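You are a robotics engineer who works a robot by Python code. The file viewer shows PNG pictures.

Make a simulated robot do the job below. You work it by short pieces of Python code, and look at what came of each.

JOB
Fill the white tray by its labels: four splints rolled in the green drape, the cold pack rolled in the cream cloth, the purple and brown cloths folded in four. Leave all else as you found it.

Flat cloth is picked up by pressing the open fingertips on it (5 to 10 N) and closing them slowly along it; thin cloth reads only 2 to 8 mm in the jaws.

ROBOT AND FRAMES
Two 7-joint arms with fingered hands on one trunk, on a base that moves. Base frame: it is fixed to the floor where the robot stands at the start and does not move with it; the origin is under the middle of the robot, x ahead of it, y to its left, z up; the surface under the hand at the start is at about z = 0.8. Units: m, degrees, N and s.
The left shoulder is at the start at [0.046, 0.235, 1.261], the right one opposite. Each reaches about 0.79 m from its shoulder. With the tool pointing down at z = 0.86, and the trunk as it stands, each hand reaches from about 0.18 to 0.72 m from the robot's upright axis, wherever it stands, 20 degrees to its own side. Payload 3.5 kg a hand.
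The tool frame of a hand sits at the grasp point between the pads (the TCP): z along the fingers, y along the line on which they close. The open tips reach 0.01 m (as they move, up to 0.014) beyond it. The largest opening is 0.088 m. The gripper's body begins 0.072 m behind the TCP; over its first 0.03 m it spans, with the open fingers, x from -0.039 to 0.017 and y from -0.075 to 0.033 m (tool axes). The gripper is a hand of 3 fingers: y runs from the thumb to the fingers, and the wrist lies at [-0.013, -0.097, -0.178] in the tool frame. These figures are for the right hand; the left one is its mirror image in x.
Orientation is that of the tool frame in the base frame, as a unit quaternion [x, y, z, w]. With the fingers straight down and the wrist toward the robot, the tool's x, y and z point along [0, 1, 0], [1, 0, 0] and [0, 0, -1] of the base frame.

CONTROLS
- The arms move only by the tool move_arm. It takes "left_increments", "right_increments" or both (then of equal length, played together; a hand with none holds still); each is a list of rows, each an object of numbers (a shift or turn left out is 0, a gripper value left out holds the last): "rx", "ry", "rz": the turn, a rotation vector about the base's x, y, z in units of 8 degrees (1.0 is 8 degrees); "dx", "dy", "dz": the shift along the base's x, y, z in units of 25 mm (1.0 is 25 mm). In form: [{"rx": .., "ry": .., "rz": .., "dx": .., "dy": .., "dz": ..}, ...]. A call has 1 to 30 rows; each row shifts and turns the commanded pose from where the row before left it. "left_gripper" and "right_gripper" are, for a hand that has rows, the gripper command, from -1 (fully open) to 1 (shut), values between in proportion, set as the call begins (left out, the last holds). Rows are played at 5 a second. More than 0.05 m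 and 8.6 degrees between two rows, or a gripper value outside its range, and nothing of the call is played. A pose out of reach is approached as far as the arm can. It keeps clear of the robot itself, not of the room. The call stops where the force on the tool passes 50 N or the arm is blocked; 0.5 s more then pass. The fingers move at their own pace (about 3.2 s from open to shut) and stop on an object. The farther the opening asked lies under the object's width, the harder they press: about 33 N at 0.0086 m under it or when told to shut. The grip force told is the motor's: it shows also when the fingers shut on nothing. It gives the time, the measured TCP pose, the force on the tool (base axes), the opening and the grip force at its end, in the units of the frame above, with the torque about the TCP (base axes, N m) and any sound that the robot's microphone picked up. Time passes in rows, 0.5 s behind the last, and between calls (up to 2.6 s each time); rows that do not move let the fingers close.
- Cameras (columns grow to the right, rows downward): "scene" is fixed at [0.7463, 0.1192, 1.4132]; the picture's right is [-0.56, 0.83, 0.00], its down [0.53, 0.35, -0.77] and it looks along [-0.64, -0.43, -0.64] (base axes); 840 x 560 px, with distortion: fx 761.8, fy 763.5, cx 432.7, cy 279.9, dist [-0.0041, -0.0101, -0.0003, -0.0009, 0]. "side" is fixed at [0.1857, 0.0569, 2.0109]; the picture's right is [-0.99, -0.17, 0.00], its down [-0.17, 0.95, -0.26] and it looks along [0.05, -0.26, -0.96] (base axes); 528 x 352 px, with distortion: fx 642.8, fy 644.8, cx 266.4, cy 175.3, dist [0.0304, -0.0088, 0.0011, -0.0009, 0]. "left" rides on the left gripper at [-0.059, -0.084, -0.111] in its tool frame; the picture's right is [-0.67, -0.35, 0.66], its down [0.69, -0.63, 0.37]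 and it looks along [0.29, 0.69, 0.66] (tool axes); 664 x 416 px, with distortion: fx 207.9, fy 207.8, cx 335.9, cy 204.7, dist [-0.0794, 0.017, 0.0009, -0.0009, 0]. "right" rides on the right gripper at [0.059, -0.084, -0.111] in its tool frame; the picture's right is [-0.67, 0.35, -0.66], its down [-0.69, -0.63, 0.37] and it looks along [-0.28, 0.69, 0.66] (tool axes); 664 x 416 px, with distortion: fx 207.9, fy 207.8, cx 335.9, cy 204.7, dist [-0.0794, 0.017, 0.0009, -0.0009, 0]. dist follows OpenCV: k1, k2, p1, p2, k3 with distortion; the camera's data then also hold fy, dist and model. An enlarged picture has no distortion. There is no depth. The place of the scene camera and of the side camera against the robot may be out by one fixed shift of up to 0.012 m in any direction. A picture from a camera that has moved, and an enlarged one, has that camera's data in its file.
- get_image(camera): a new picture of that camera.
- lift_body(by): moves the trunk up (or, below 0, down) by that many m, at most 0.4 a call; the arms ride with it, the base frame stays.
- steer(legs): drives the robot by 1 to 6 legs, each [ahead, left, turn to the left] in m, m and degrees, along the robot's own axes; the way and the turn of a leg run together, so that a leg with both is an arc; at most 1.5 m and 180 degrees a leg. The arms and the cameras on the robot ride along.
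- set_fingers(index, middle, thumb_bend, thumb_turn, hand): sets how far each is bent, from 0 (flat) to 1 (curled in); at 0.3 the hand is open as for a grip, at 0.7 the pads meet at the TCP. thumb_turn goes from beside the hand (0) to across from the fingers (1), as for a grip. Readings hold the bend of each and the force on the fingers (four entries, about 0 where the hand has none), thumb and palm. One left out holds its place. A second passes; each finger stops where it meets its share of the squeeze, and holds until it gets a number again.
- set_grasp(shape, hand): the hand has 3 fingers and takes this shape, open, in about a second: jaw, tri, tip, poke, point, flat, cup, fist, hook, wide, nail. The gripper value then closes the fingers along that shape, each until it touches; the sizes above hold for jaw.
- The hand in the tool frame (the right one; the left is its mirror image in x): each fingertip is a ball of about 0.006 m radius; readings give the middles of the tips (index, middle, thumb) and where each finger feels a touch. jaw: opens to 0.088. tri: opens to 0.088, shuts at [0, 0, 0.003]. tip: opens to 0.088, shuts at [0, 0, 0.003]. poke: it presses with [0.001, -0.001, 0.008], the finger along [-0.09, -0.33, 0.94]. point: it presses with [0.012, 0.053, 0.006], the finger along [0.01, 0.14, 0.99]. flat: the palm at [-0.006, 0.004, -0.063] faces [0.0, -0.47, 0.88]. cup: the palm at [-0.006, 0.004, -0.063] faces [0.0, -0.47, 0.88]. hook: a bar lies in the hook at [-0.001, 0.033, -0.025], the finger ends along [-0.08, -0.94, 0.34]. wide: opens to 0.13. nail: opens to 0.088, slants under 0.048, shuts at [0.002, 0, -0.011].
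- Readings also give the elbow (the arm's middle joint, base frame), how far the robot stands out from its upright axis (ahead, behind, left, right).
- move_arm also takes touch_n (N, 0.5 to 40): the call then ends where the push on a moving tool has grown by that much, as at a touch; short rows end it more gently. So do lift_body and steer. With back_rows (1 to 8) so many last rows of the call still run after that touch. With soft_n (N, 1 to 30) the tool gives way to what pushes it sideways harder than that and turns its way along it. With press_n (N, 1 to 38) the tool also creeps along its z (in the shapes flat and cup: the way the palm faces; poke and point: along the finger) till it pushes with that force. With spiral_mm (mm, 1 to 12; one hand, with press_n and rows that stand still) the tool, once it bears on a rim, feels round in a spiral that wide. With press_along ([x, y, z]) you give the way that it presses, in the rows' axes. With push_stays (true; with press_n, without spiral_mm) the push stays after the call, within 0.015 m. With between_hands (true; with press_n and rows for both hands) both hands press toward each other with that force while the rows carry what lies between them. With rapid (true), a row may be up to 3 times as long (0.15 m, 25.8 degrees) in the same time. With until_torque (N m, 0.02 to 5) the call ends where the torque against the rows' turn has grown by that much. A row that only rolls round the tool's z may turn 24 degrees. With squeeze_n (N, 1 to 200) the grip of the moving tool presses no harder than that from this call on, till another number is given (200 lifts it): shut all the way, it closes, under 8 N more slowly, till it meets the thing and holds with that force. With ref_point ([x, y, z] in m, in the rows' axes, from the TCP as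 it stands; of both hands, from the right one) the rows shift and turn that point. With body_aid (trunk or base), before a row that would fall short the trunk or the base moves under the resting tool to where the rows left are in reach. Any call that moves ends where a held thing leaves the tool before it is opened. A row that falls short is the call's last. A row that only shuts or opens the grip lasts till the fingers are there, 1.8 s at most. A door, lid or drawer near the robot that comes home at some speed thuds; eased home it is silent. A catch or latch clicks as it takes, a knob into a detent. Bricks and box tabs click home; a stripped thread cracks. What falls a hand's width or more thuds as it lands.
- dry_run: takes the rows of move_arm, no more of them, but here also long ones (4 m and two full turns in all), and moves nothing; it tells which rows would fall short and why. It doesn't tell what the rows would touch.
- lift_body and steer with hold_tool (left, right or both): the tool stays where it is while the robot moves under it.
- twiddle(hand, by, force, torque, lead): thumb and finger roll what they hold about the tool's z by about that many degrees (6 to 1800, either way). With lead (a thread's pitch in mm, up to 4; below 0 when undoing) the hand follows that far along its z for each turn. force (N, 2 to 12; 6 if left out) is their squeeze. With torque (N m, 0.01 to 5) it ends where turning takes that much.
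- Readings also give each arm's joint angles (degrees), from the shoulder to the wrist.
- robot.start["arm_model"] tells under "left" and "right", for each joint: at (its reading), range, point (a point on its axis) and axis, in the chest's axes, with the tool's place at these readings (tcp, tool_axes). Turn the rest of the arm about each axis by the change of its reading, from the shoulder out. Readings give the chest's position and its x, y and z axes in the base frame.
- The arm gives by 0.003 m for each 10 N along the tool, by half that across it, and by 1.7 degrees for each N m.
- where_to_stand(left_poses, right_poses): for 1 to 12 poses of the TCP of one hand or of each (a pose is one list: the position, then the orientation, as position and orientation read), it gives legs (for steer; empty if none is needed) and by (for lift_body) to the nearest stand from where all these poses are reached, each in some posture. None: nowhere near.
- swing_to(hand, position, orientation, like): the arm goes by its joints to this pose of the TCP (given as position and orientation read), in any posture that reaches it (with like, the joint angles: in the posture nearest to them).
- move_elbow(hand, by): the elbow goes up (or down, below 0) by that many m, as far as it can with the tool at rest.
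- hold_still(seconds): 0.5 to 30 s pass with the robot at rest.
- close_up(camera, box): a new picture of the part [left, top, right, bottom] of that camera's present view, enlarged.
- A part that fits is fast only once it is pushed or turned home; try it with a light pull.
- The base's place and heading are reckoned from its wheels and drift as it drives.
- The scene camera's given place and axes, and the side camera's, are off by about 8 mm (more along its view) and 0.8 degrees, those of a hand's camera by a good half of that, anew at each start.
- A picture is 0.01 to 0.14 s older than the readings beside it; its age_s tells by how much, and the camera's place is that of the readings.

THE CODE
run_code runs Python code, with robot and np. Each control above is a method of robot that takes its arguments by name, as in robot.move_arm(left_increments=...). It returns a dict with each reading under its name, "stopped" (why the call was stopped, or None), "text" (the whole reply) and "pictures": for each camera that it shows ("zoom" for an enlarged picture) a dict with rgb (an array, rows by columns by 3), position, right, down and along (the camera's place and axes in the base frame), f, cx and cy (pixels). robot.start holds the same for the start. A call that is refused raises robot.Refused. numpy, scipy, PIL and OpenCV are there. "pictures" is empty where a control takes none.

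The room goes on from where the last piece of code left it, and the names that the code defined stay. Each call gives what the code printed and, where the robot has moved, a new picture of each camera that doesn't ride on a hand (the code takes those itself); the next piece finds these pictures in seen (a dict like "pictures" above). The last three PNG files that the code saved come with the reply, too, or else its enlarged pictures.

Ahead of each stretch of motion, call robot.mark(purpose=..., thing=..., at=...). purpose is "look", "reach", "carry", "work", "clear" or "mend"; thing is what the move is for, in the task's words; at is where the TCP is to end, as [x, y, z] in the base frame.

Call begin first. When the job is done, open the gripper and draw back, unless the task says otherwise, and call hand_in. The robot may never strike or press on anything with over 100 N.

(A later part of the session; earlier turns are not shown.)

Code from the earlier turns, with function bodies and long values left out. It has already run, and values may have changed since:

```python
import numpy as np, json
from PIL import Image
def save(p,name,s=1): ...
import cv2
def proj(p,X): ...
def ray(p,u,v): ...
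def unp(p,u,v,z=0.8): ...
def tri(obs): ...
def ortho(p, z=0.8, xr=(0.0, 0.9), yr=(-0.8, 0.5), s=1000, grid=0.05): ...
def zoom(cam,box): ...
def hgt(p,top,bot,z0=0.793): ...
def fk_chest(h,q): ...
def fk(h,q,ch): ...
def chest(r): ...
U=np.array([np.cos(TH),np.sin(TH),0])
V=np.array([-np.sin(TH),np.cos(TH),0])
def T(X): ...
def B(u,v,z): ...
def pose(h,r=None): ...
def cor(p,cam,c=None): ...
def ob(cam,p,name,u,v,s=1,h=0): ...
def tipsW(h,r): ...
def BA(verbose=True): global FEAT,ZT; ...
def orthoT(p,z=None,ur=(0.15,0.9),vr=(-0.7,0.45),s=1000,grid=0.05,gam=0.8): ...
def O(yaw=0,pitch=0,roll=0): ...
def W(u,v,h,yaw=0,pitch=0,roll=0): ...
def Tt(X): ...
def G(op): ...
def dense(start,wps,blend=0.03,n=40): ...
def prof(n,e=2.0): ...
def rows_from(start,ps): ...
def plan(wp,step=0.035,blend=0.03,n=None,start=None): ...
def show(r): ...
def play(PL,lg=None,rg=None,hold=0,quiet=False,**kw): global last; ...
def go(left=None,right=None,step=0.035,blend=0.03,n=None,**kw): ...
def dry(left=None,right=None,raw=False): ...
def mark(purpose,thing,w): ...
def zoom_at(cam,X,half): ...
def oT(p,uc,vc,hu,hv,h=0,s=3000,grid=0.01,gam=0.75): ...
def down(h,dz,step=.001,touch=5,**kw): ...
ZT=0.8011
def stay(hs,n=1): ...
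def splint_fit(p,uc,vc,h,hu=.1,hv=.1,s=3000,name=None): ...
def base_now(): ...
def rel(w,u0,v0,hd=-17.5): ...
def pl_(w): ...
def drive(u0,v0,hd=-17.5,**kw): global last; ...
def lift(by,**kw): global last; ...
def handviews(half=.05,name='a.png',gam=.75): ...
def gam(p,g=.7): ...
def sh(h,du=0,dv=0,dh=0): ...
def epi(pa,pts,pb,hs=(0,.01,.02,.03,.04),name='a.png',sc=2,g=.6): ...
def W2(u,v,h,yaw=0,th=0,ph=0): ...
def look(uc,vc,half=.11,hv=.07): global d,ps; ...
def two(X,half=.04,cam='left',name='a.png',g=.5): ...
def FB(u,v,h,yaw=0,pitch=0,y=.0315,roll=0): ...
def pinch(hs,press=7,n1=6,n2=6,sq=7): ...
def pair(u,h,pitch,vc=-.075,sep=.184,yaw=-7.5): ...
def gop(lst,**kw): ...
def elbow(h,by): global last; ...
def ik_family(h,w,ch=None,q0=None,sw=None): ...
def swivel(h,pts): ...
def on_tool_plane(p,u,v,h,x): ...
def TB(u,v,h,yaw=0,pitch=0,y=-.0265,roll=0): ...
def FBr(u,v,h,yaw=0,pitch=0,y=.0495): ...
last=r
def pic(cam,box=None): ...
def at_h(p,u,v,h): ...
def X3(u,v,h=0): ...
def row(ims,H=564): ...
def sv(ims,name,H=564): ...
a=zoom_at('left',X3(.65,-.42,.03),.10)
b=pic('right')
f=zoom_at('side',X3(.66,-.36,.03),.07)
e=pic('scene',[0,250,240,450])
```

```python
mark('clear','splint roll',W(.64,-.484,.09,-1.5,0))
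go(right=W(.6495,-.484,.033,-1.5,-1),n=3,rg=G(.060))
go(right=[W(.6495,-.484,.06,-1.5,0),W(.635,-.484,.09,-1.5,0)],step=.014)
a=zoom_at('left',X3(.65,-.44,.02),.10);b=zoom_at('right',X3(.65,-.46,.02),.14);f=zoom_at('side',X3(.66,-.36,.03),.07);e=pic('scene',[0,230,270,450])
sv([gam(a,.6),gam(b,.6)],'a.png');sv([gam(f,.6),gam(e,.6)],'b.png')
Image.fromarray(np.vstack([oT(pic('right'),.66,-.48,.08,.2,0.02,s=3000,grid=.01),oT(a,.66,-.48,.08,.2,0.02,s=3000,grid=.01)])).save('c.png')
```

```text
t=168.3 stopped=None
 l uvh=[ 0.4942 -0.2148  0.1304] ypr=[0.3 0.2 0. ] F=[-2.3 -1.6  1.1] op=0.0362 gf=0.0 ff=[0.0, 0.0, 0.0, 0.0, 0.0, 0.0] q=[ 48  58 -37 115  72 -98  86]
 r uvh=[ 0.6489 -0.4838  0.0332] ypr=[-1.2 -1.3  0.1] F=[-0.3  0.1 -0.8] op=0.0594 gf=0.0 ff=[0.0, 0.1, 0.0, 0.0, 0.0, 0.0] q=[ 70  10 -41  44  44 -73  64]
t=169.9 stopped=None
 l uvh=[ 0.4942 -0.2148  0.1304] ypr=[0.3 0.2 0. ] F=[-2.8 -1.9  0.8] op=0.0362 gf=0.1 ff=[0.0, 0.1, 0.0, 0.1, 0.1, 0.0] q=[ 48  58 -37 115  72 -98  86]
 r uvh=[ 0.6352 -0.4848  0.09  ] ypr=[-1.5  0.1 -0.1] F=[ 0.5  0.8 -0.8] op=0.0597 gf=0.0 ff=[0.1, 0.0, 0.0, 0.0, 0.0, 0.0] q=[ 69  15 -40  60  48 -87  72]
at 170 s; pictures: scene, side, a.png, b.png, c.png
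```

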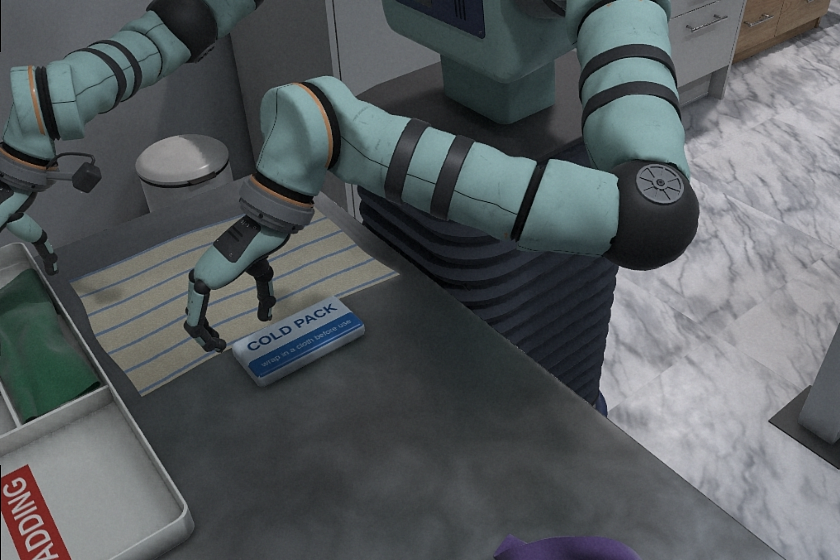

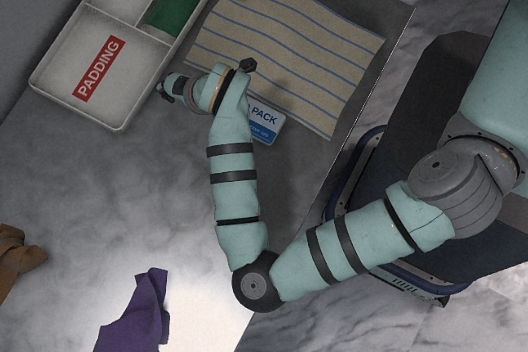

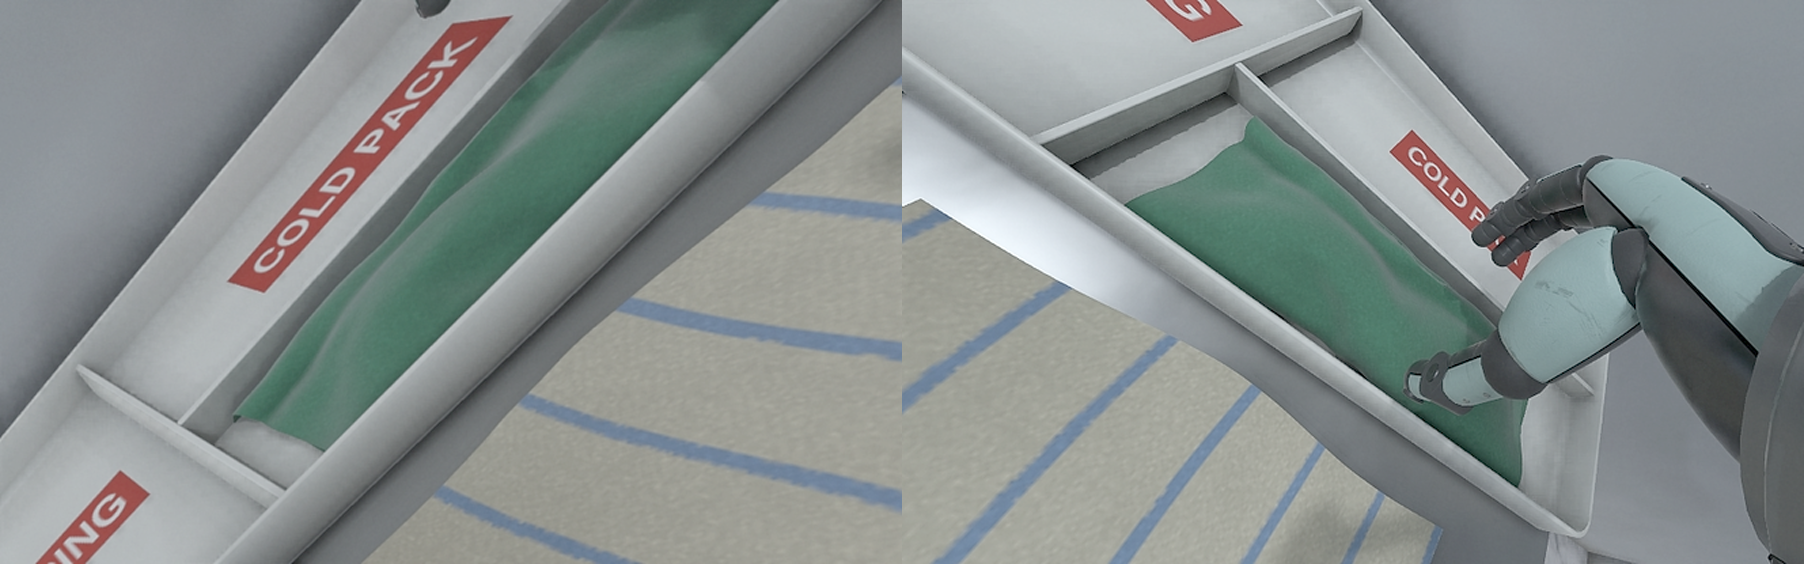

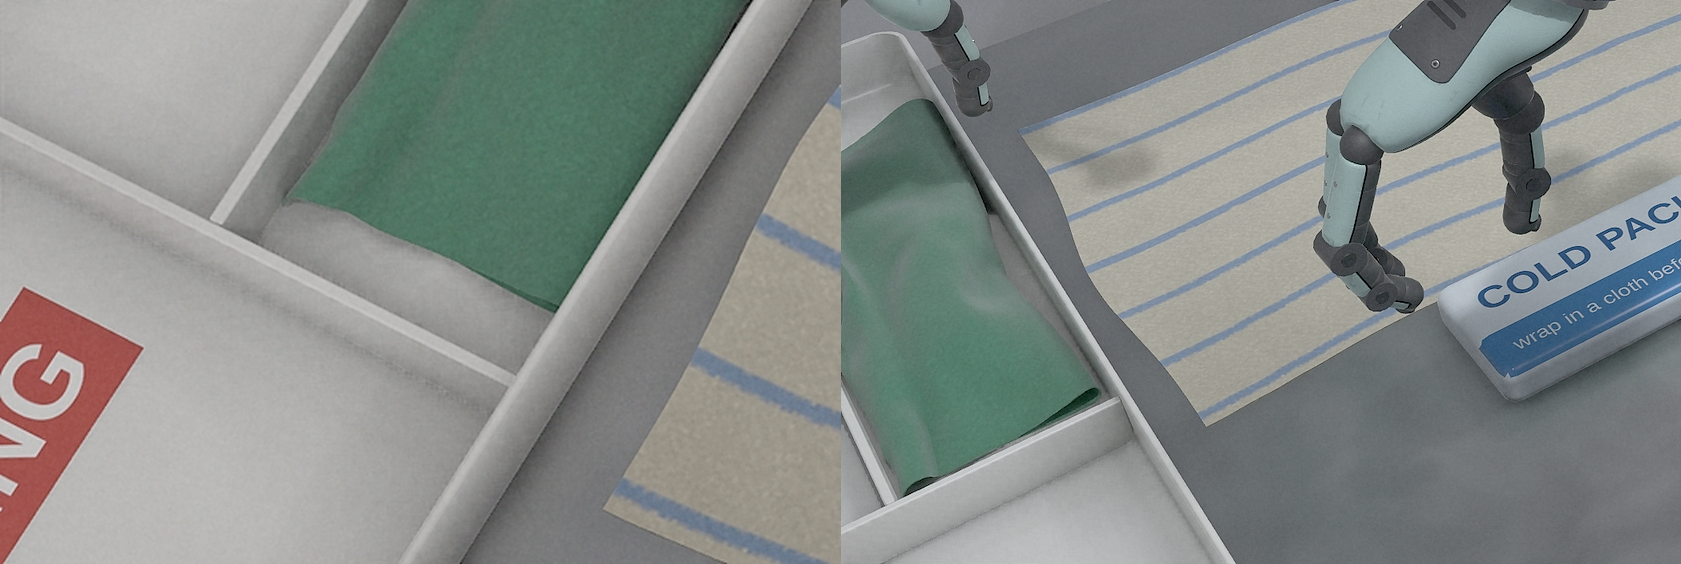

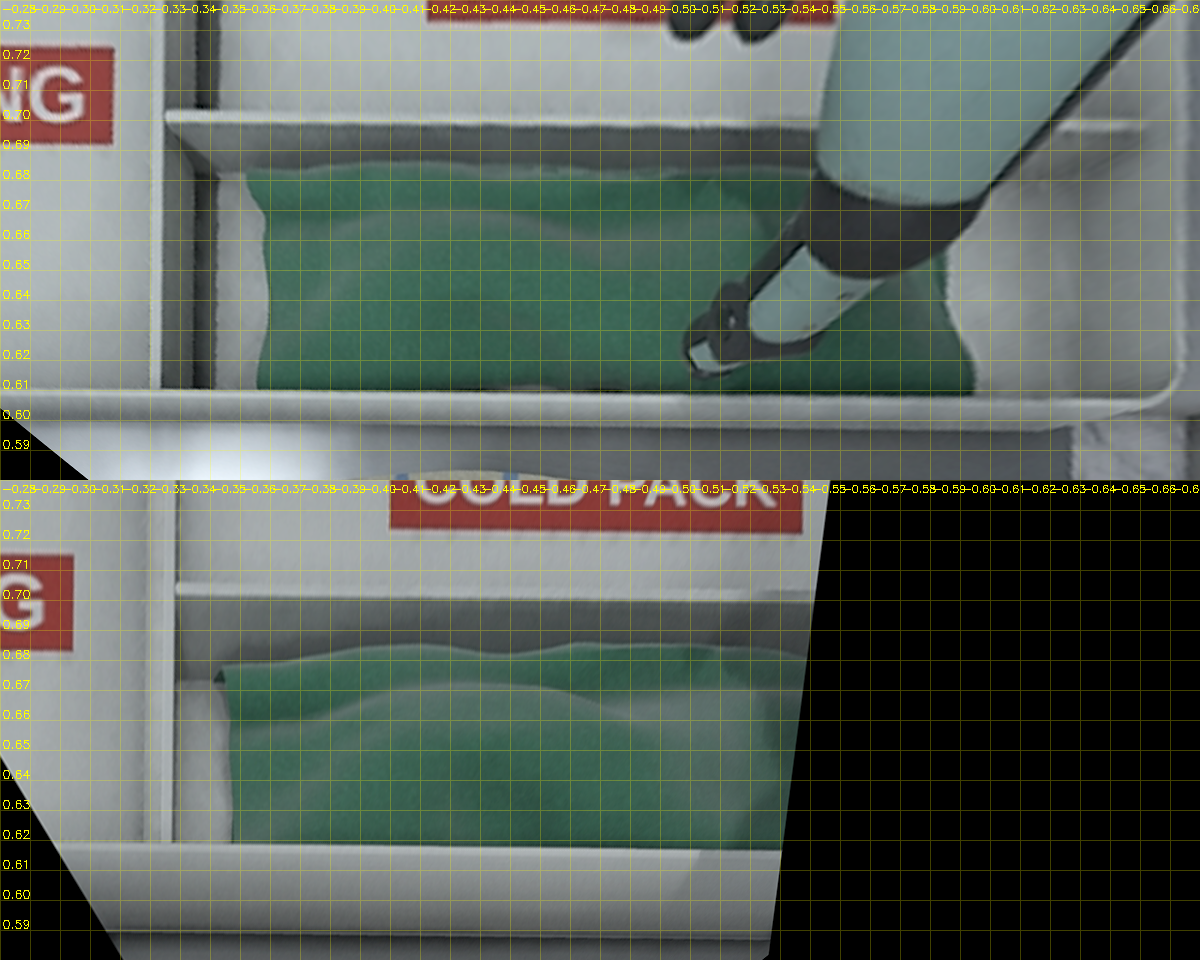

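```python
OFF=-0.005*U+0.012*V
wl=W(.407,-.262,.06,-90)
mark('reach','cold pack',W(.407,-.262,.013,-90))
go(left=[W(.44,-.25,.10,-55),wl],right=[W(.56,-.60,.10,0)],lg=G(.082),rg=G(.027))
pl=pic('left');Image.fromarray(oT(zoom_at('left',X3(.407,-.262,.018),.085),.407,-.262,.09,.07,0.018,s=4500)).save('a.png')
Image.fromarray(np.hstack([oT(pl,.42,-.41,.22,.2,0.0,s=2000,grid=.02),oT(pic('right'),.42,-.41,.22,.2,0.0,s=2000,grid=.02)])).save('b.png')
Image.fromarray(oT(pic('scene'),.42,-.41,.22,.22,0.0,s=2000,grid=.02)).save('c.png')
```

```text
t=173.6 stopped=None
 l uvh=[ 0.4071 -0.2652  0.0604] ypr=[-90.1   0.2   0.1] F=[-1.1 -1.   0.8] op=0.0791 gf=0.0 ff=[0.1, 0.0, 0.0, 0.0, 0.0, 0.1] q=[ 41  56 -38 105 114 -82 -25]
 r uvh=[ 0.5592 -0.6004  0.1007] ypr=[ 0.   0.2 -0.1] F=[0.4 1.3 0.1] op=0.0278 gf=0.0 ff=[0.1, 0.1, 0.0, 0.0, 0.0, 0.0] q=[  51   35  -33   96   59 -101   75]
at 174 s; pictures: scene, side, a.png, b.png, c.png
```

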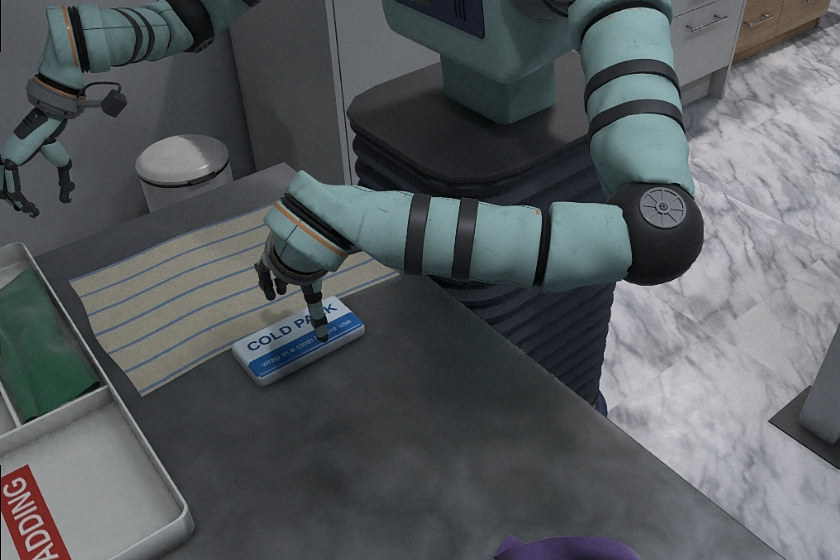

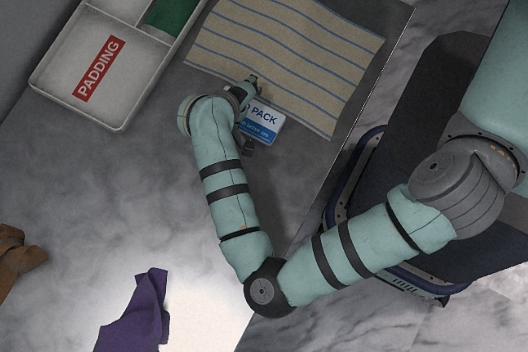

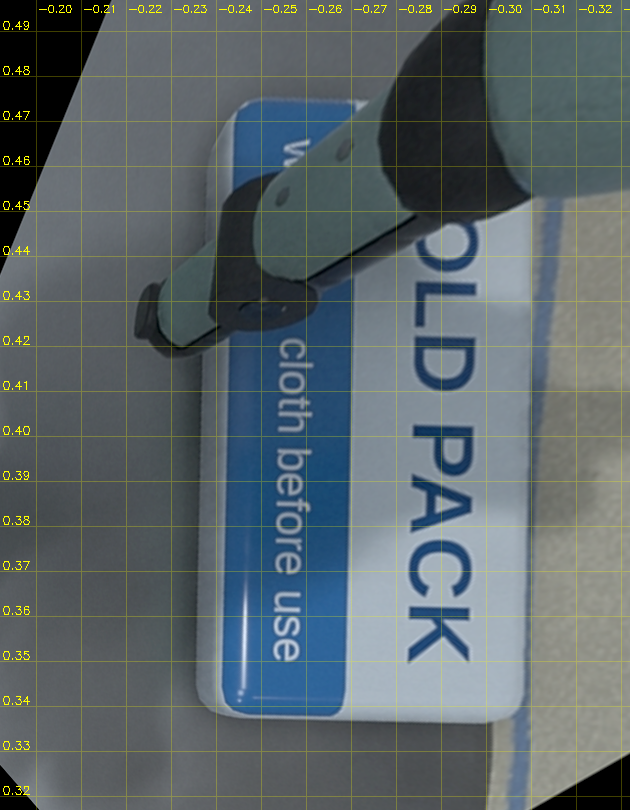

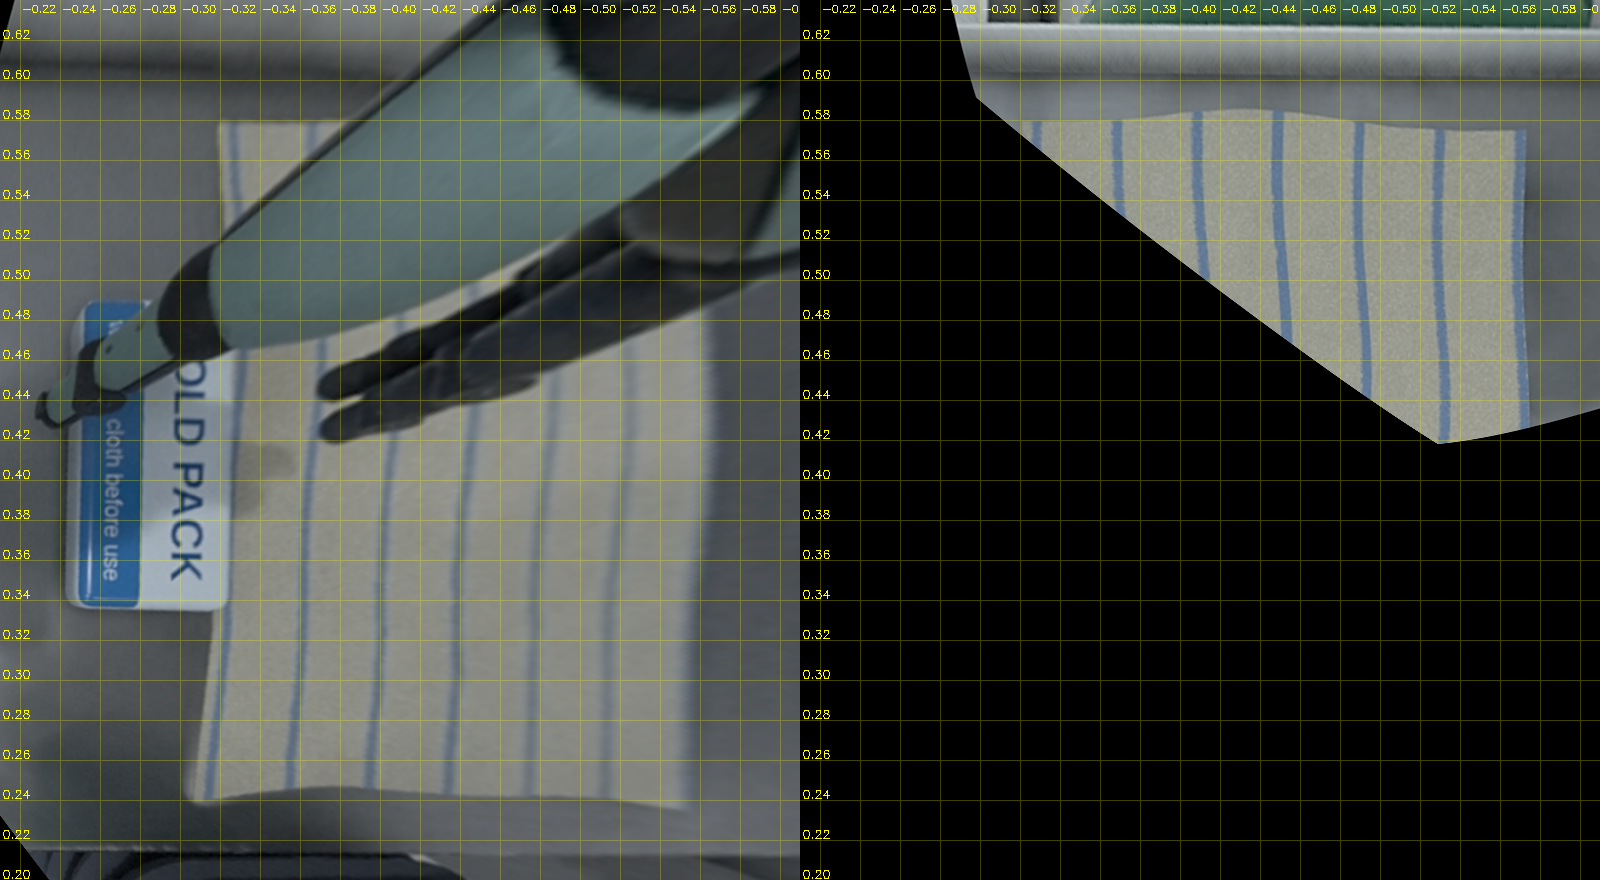

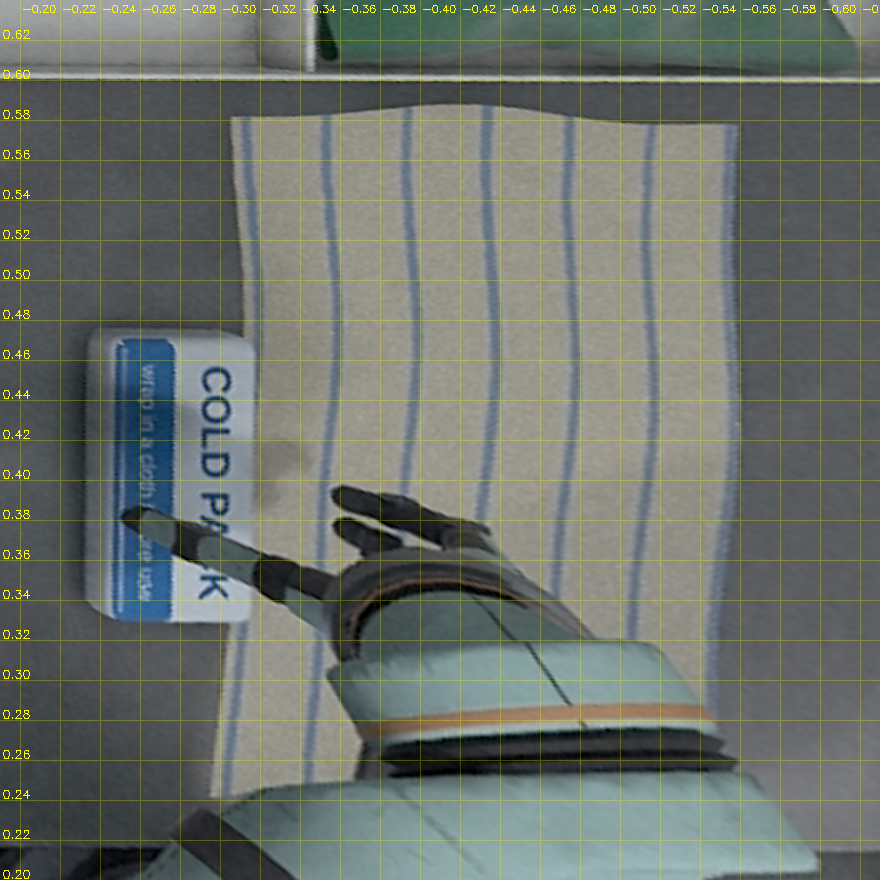

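```python
show(last)
p=pic('scene');q=pic('side')
Image.fromarray(p['rgb']).save('a.png')
Image.fromarray(oT(q,.52,-.35,.34,.36,0.0,s=1400,grid=.05)).save('b.png')
handviews(.12,'c.png',.7)
```

```text
t=173.6 stopped=None
 l uvh=[ 0.4071 -0.2652  0.0604] ypr=[-90.1   0.2   0.1] F=[-1.1 -1.   0.8] op=0.0791 gf=0.0 ff=[0.1, 0.0, 0.0, 0.0, 0.0, 0.1] q=[ 41  56 -38 105 114 -82 -25]
 r uvh=[ 0.5592 -0.6004  0.1007] ypr=[ 0.   0.2 -0.1] F=[0.4 1.3 0.1] op=0.0278 gf=0.0 ff=[0.1, 0.1, 0.0, 0.0, 0.0, 0.0] q=[  51   35  -33   96   59 -101   75]
at 174 s; pictures: a.png, b.png, c.png
```

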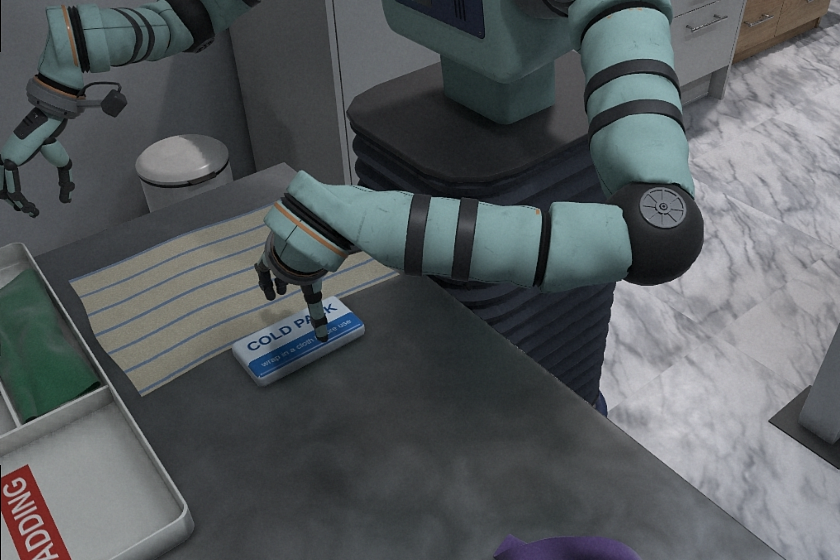

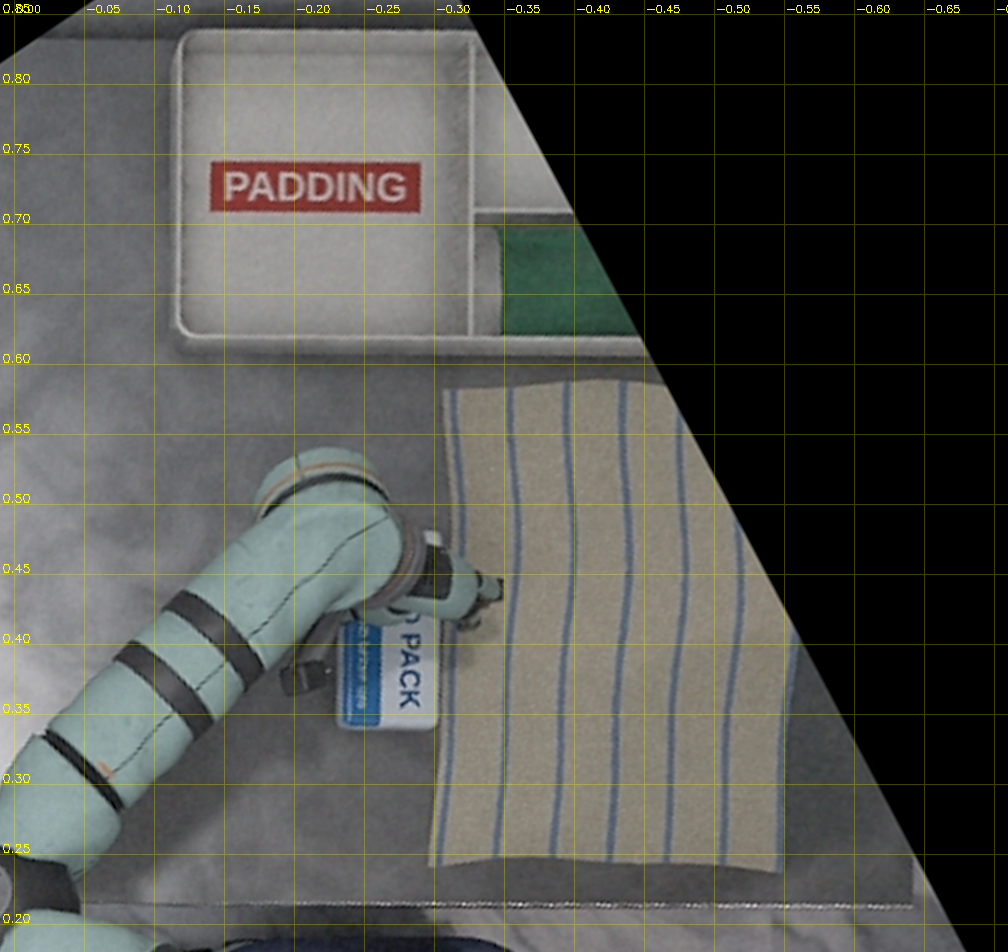

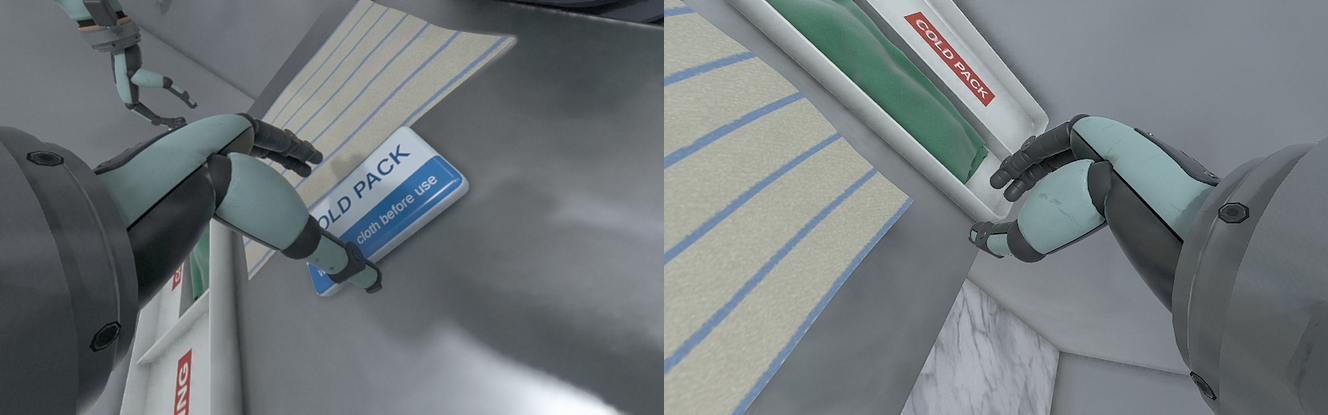

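```python
w=W(.406,-.274,.0148,-91)
mark('reach','cold pack',w)
go(left=[W(.406,-.274,.04,-91),w],step=.012,blend=.012,lg=-1)
print([Tt(x).round(4) for x in tipsW('left',last)])
two(w[0],.07,'left','a.png',.7)
```

```text
t=175.0 stopped=None
 l uvh=[ 0.4055 -0.2745  0.0149] ypr=[-91.  -0.   0.] F=[-1.3 -0.9  0.8] op=0.0807 gf=0.1 ff=[0.0, 0.0, 0.1, 0.1, 0.0, 0.0] q=[ 38  50 -39 101 109 -80 -30]
 r uvh=[ 0.5592 -0.6004  0.1006] ypr=[ 0.   0.2 -0.1] F=[0.6 1.4 0.1] op=0.0278 gf=0.0 ff=[0.0, 0.0, 0.0, 0.1, 0.0, 0.0] q=[  51   35  -33   96   59 -100   75]
[array([ 0.3989, -0.3245,  0.0131]), array([ 0.4139, -0.3245,  0.0119]), array([ 0.4064, -0.2232,  0.0136])]
at 175 s; pictures: scene, side, a.png
```

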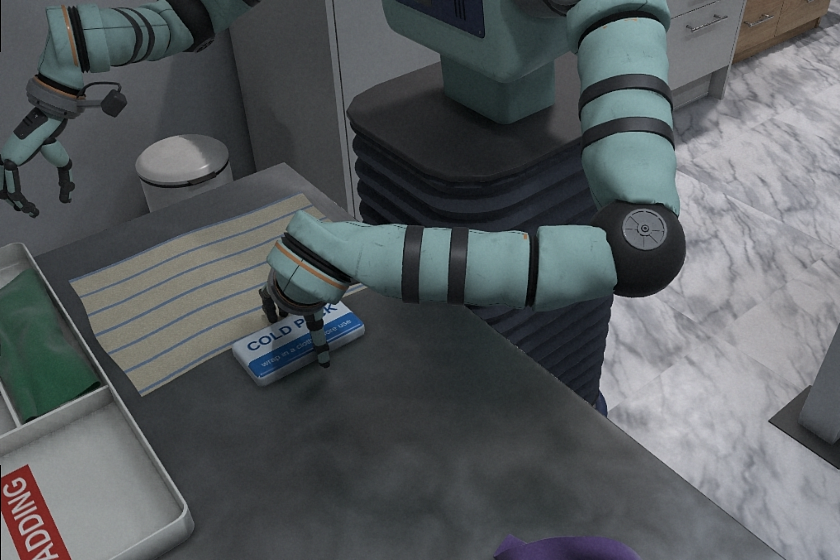

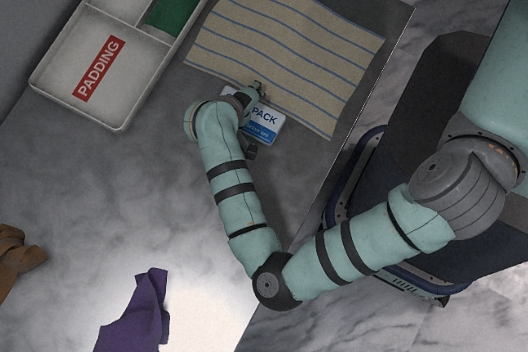

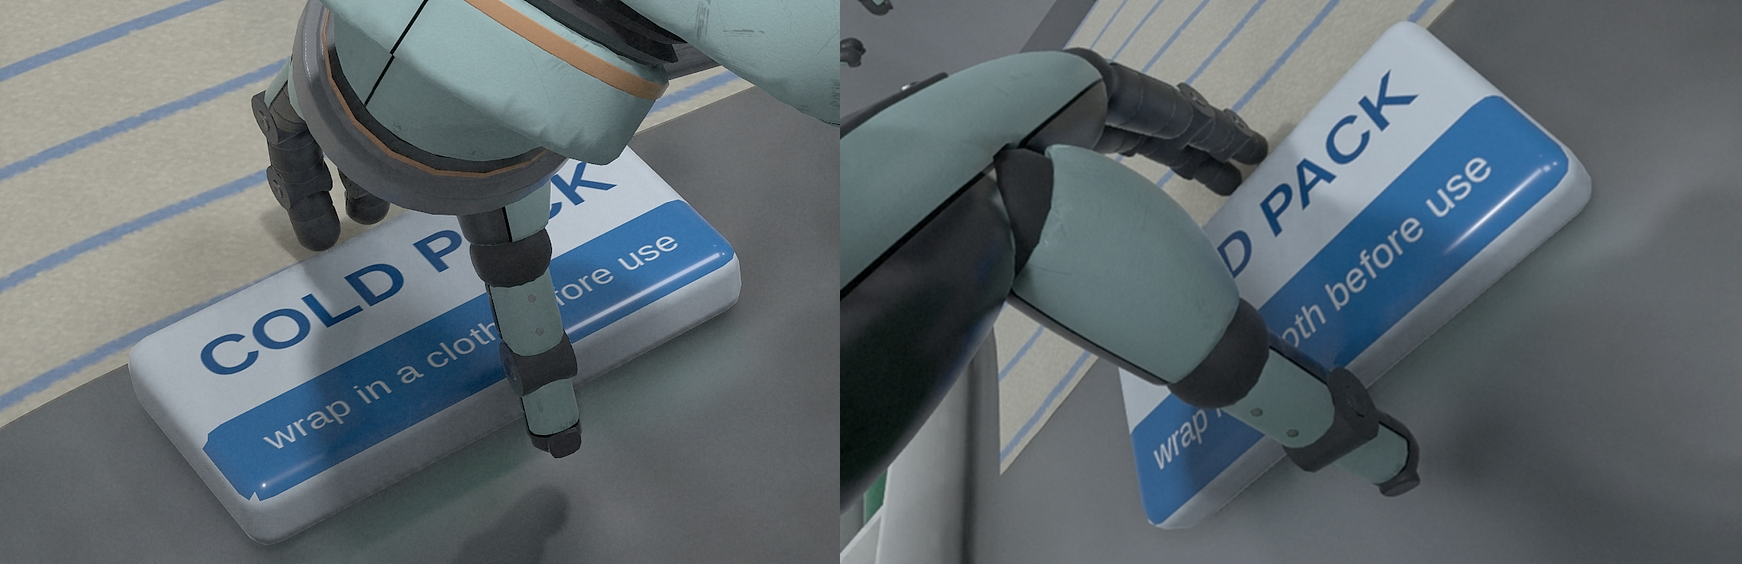

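```python
w=W(.406,-.274,.0127,-91)
mark('reach','cold pack',w)
play({'left':[w]*5},lg=1,squeeze_n=10)
print([Tt(x).round(4) for x in tipsW('left',last)])
two(w[0],.07,'left','a.png',.7)
```

```text
t=176.6 stopped=None
 l uvh=[ 0.4058 -0.2739  0.013 ] ypr=[-90.9  -0.    0. ] F=[-0.3 -1.1  1.5] op=0.0637 gf=10.0 ff=[6.7, 3.4, 0.0, 0.0, 10.5, 0.0] q=[ 38  50 -39 100 109 -80 -30]
 r uvh=[ 0.5591 -0.6003  0.1006] ypr=[ 0.   0.2 -0.1] F=[0.6 1.3 0. ] op=0.0278 gf=0.0 ff=[0.1, 0.0, 0.1, 0.0, 0.0, 0.1] q=[  51   35  -33   96   59 -100   75]
[array([ 0.4   , -0.3141,  0.0092]), array([ 0.4142, -0.3153,  0.0096]), array([ 0.406 , -0.235 ,  0.0106])]
at 177 s; pictures: scene, side, a.png
```

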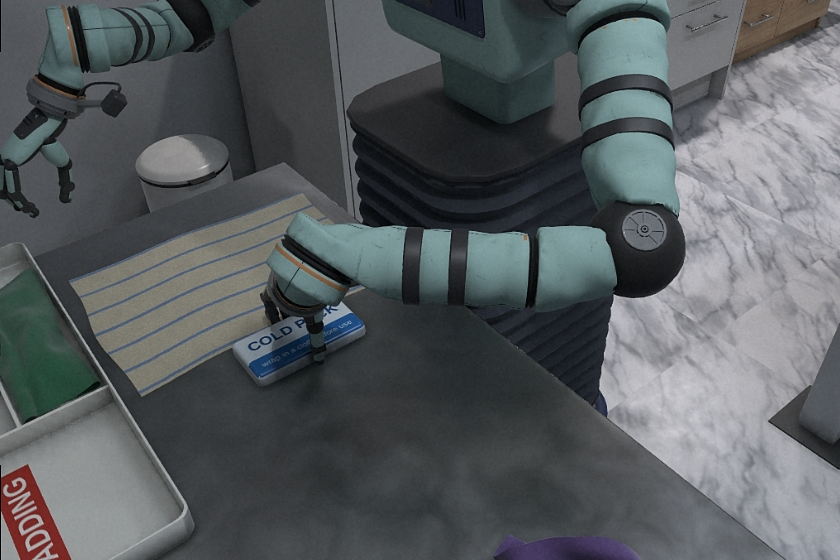

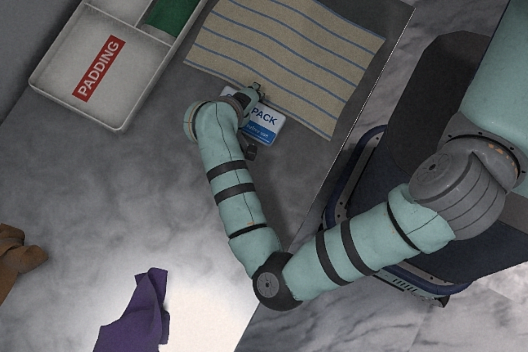

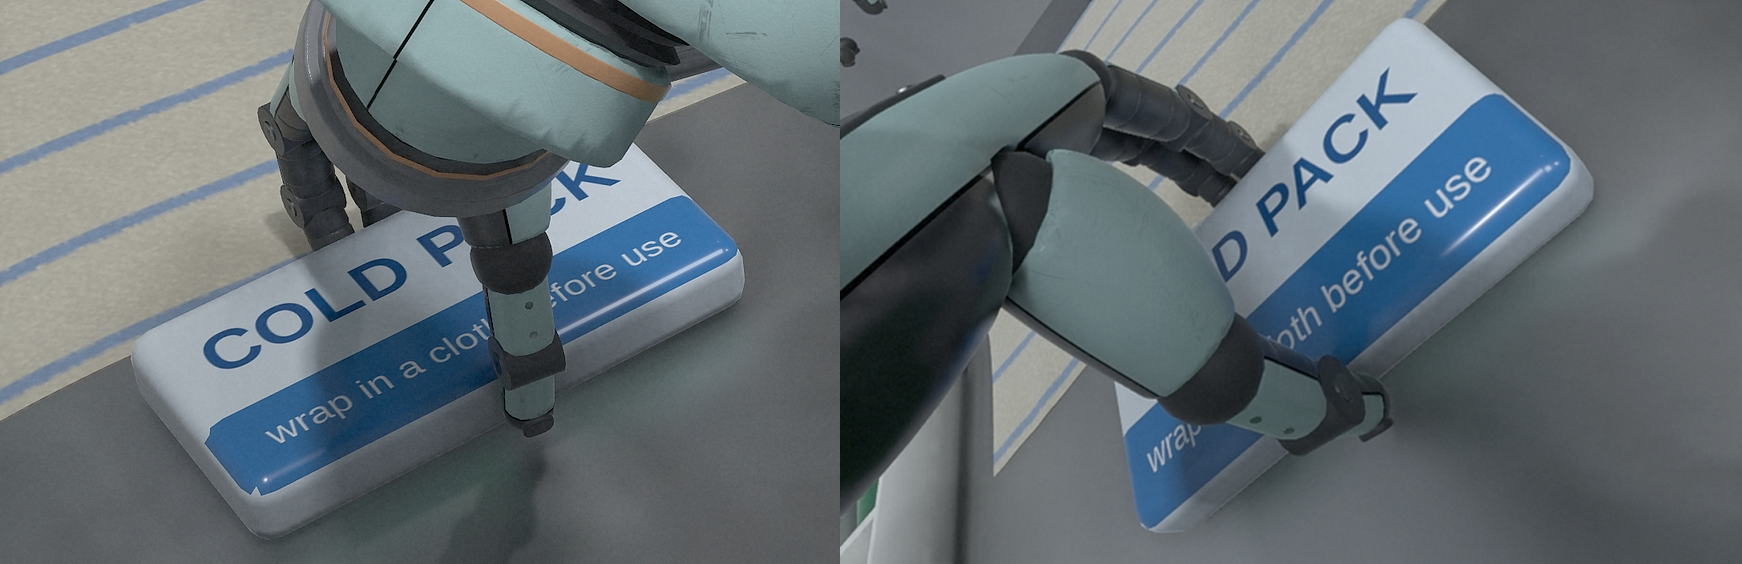

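```python
w=W(.452,-.436,.022,-1.5)
wp=[W(.406,-.276,.04,-90),W(.43,-.355,.055,-46),W(.452,-.434,.042,-2.5),w]
dry(left=wp)
```

```text
every row is in reach
left fingertips at the last pose, as now bent (base frame): [[0.336, -0.557, 0.82], [0.341, -0.544, 0.82], [0.263, -0.526, 0.821]]
at 177 s; pictures: scene, side
```

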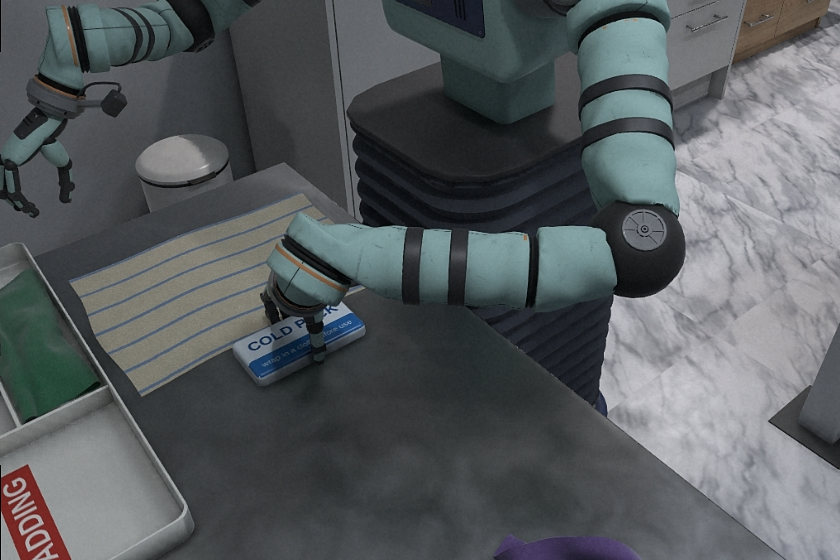

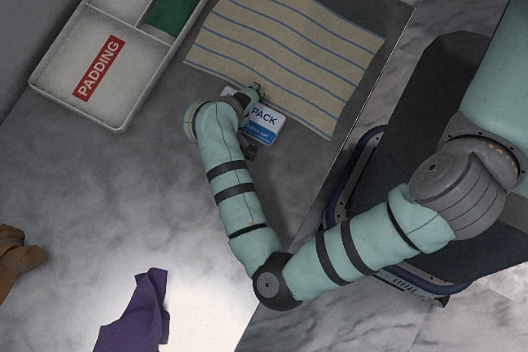

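```python
mark('carry','cold pack',W(.452,-.436,.014,-1.5))
go(left=wp,step=.014,blend=.015)
look(.45,-.436,.16,.12)
```

```text
t=185.7 stopped=None
 l uvh=[ 0.4517 -0.4347  0.0214] ypr=[-1.5 -0.   0.2] F=[-3.  -1.6  0.1] op=0.0648 gf=10.1 ff=[7.1, 3.5, 0.1, 0.0, 10.5, 0.1] q=[  44   15  -48  100   41 -111   96]
 r uvh=[ 0.5592 -0.6011  0.1004] ypr=[ 0.   0.2 -0.1] F=[0.4 1.5 0. ] op=0.0278 gf=0.0 ff=[0.0, 0.0, 0.0, 0.0, 0.1, 0.1] q=[  51   35  -33   96   59 -100   75]
at 186 s; pictures: scene, side, b.png, c.png, a.png
```

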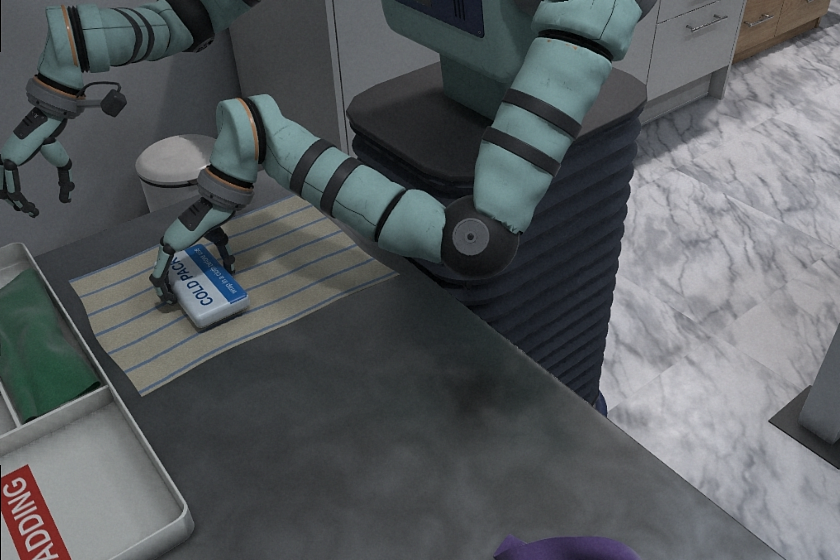

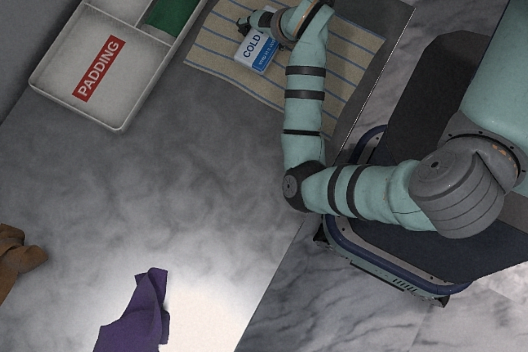

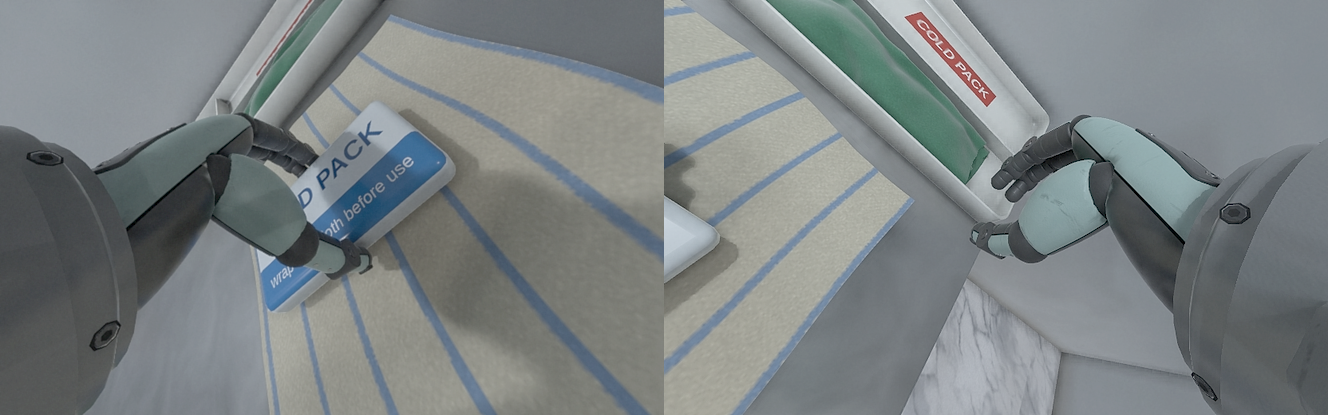

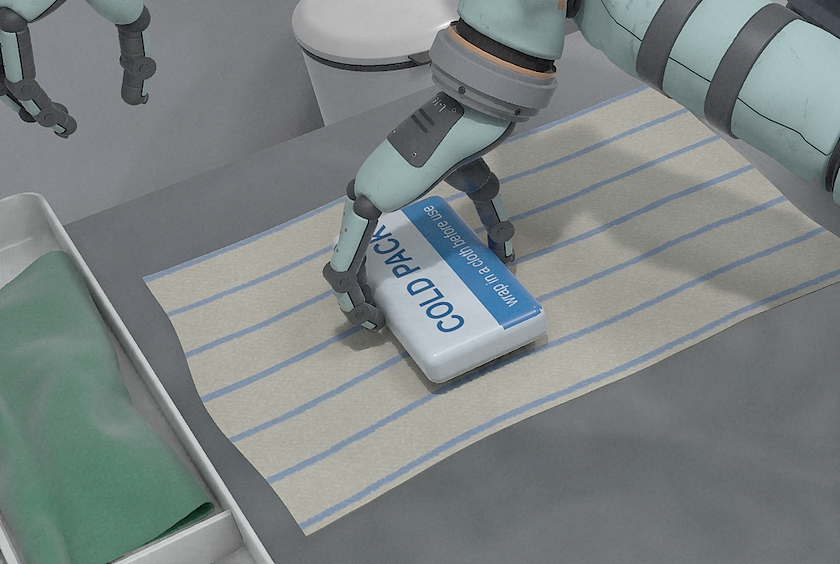

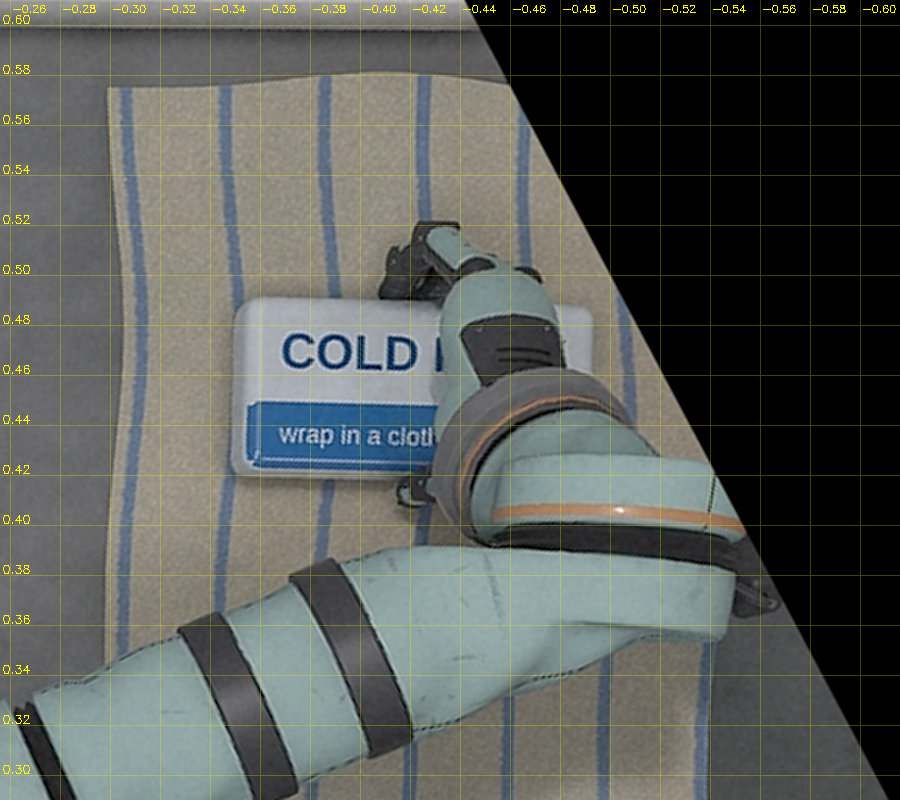

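```python
a=pic('left');b=pic('right');e=pic('scene')
Image.fromarray(np.hstack([oT(a,.45,-.436,.16,.17,0.001,s=2500,grid=.02),oT(b,.45,-.436,.16,.17,0.001,s=2500,grid=.02)])).save('a.png')
e=zoom_at('scene',B(.45,-.436,ZT),.16)
Image.fromarray(np.hstack([oT(e,.45,-.436,.16,.17,0.001,s=2500,grid=.02),oT(a,.45,-.436,.16,.17,0.022,s=2500,grid=.02)])).save('b.png')
```

```text
at 186 s; pictures: a.png, b.png
```

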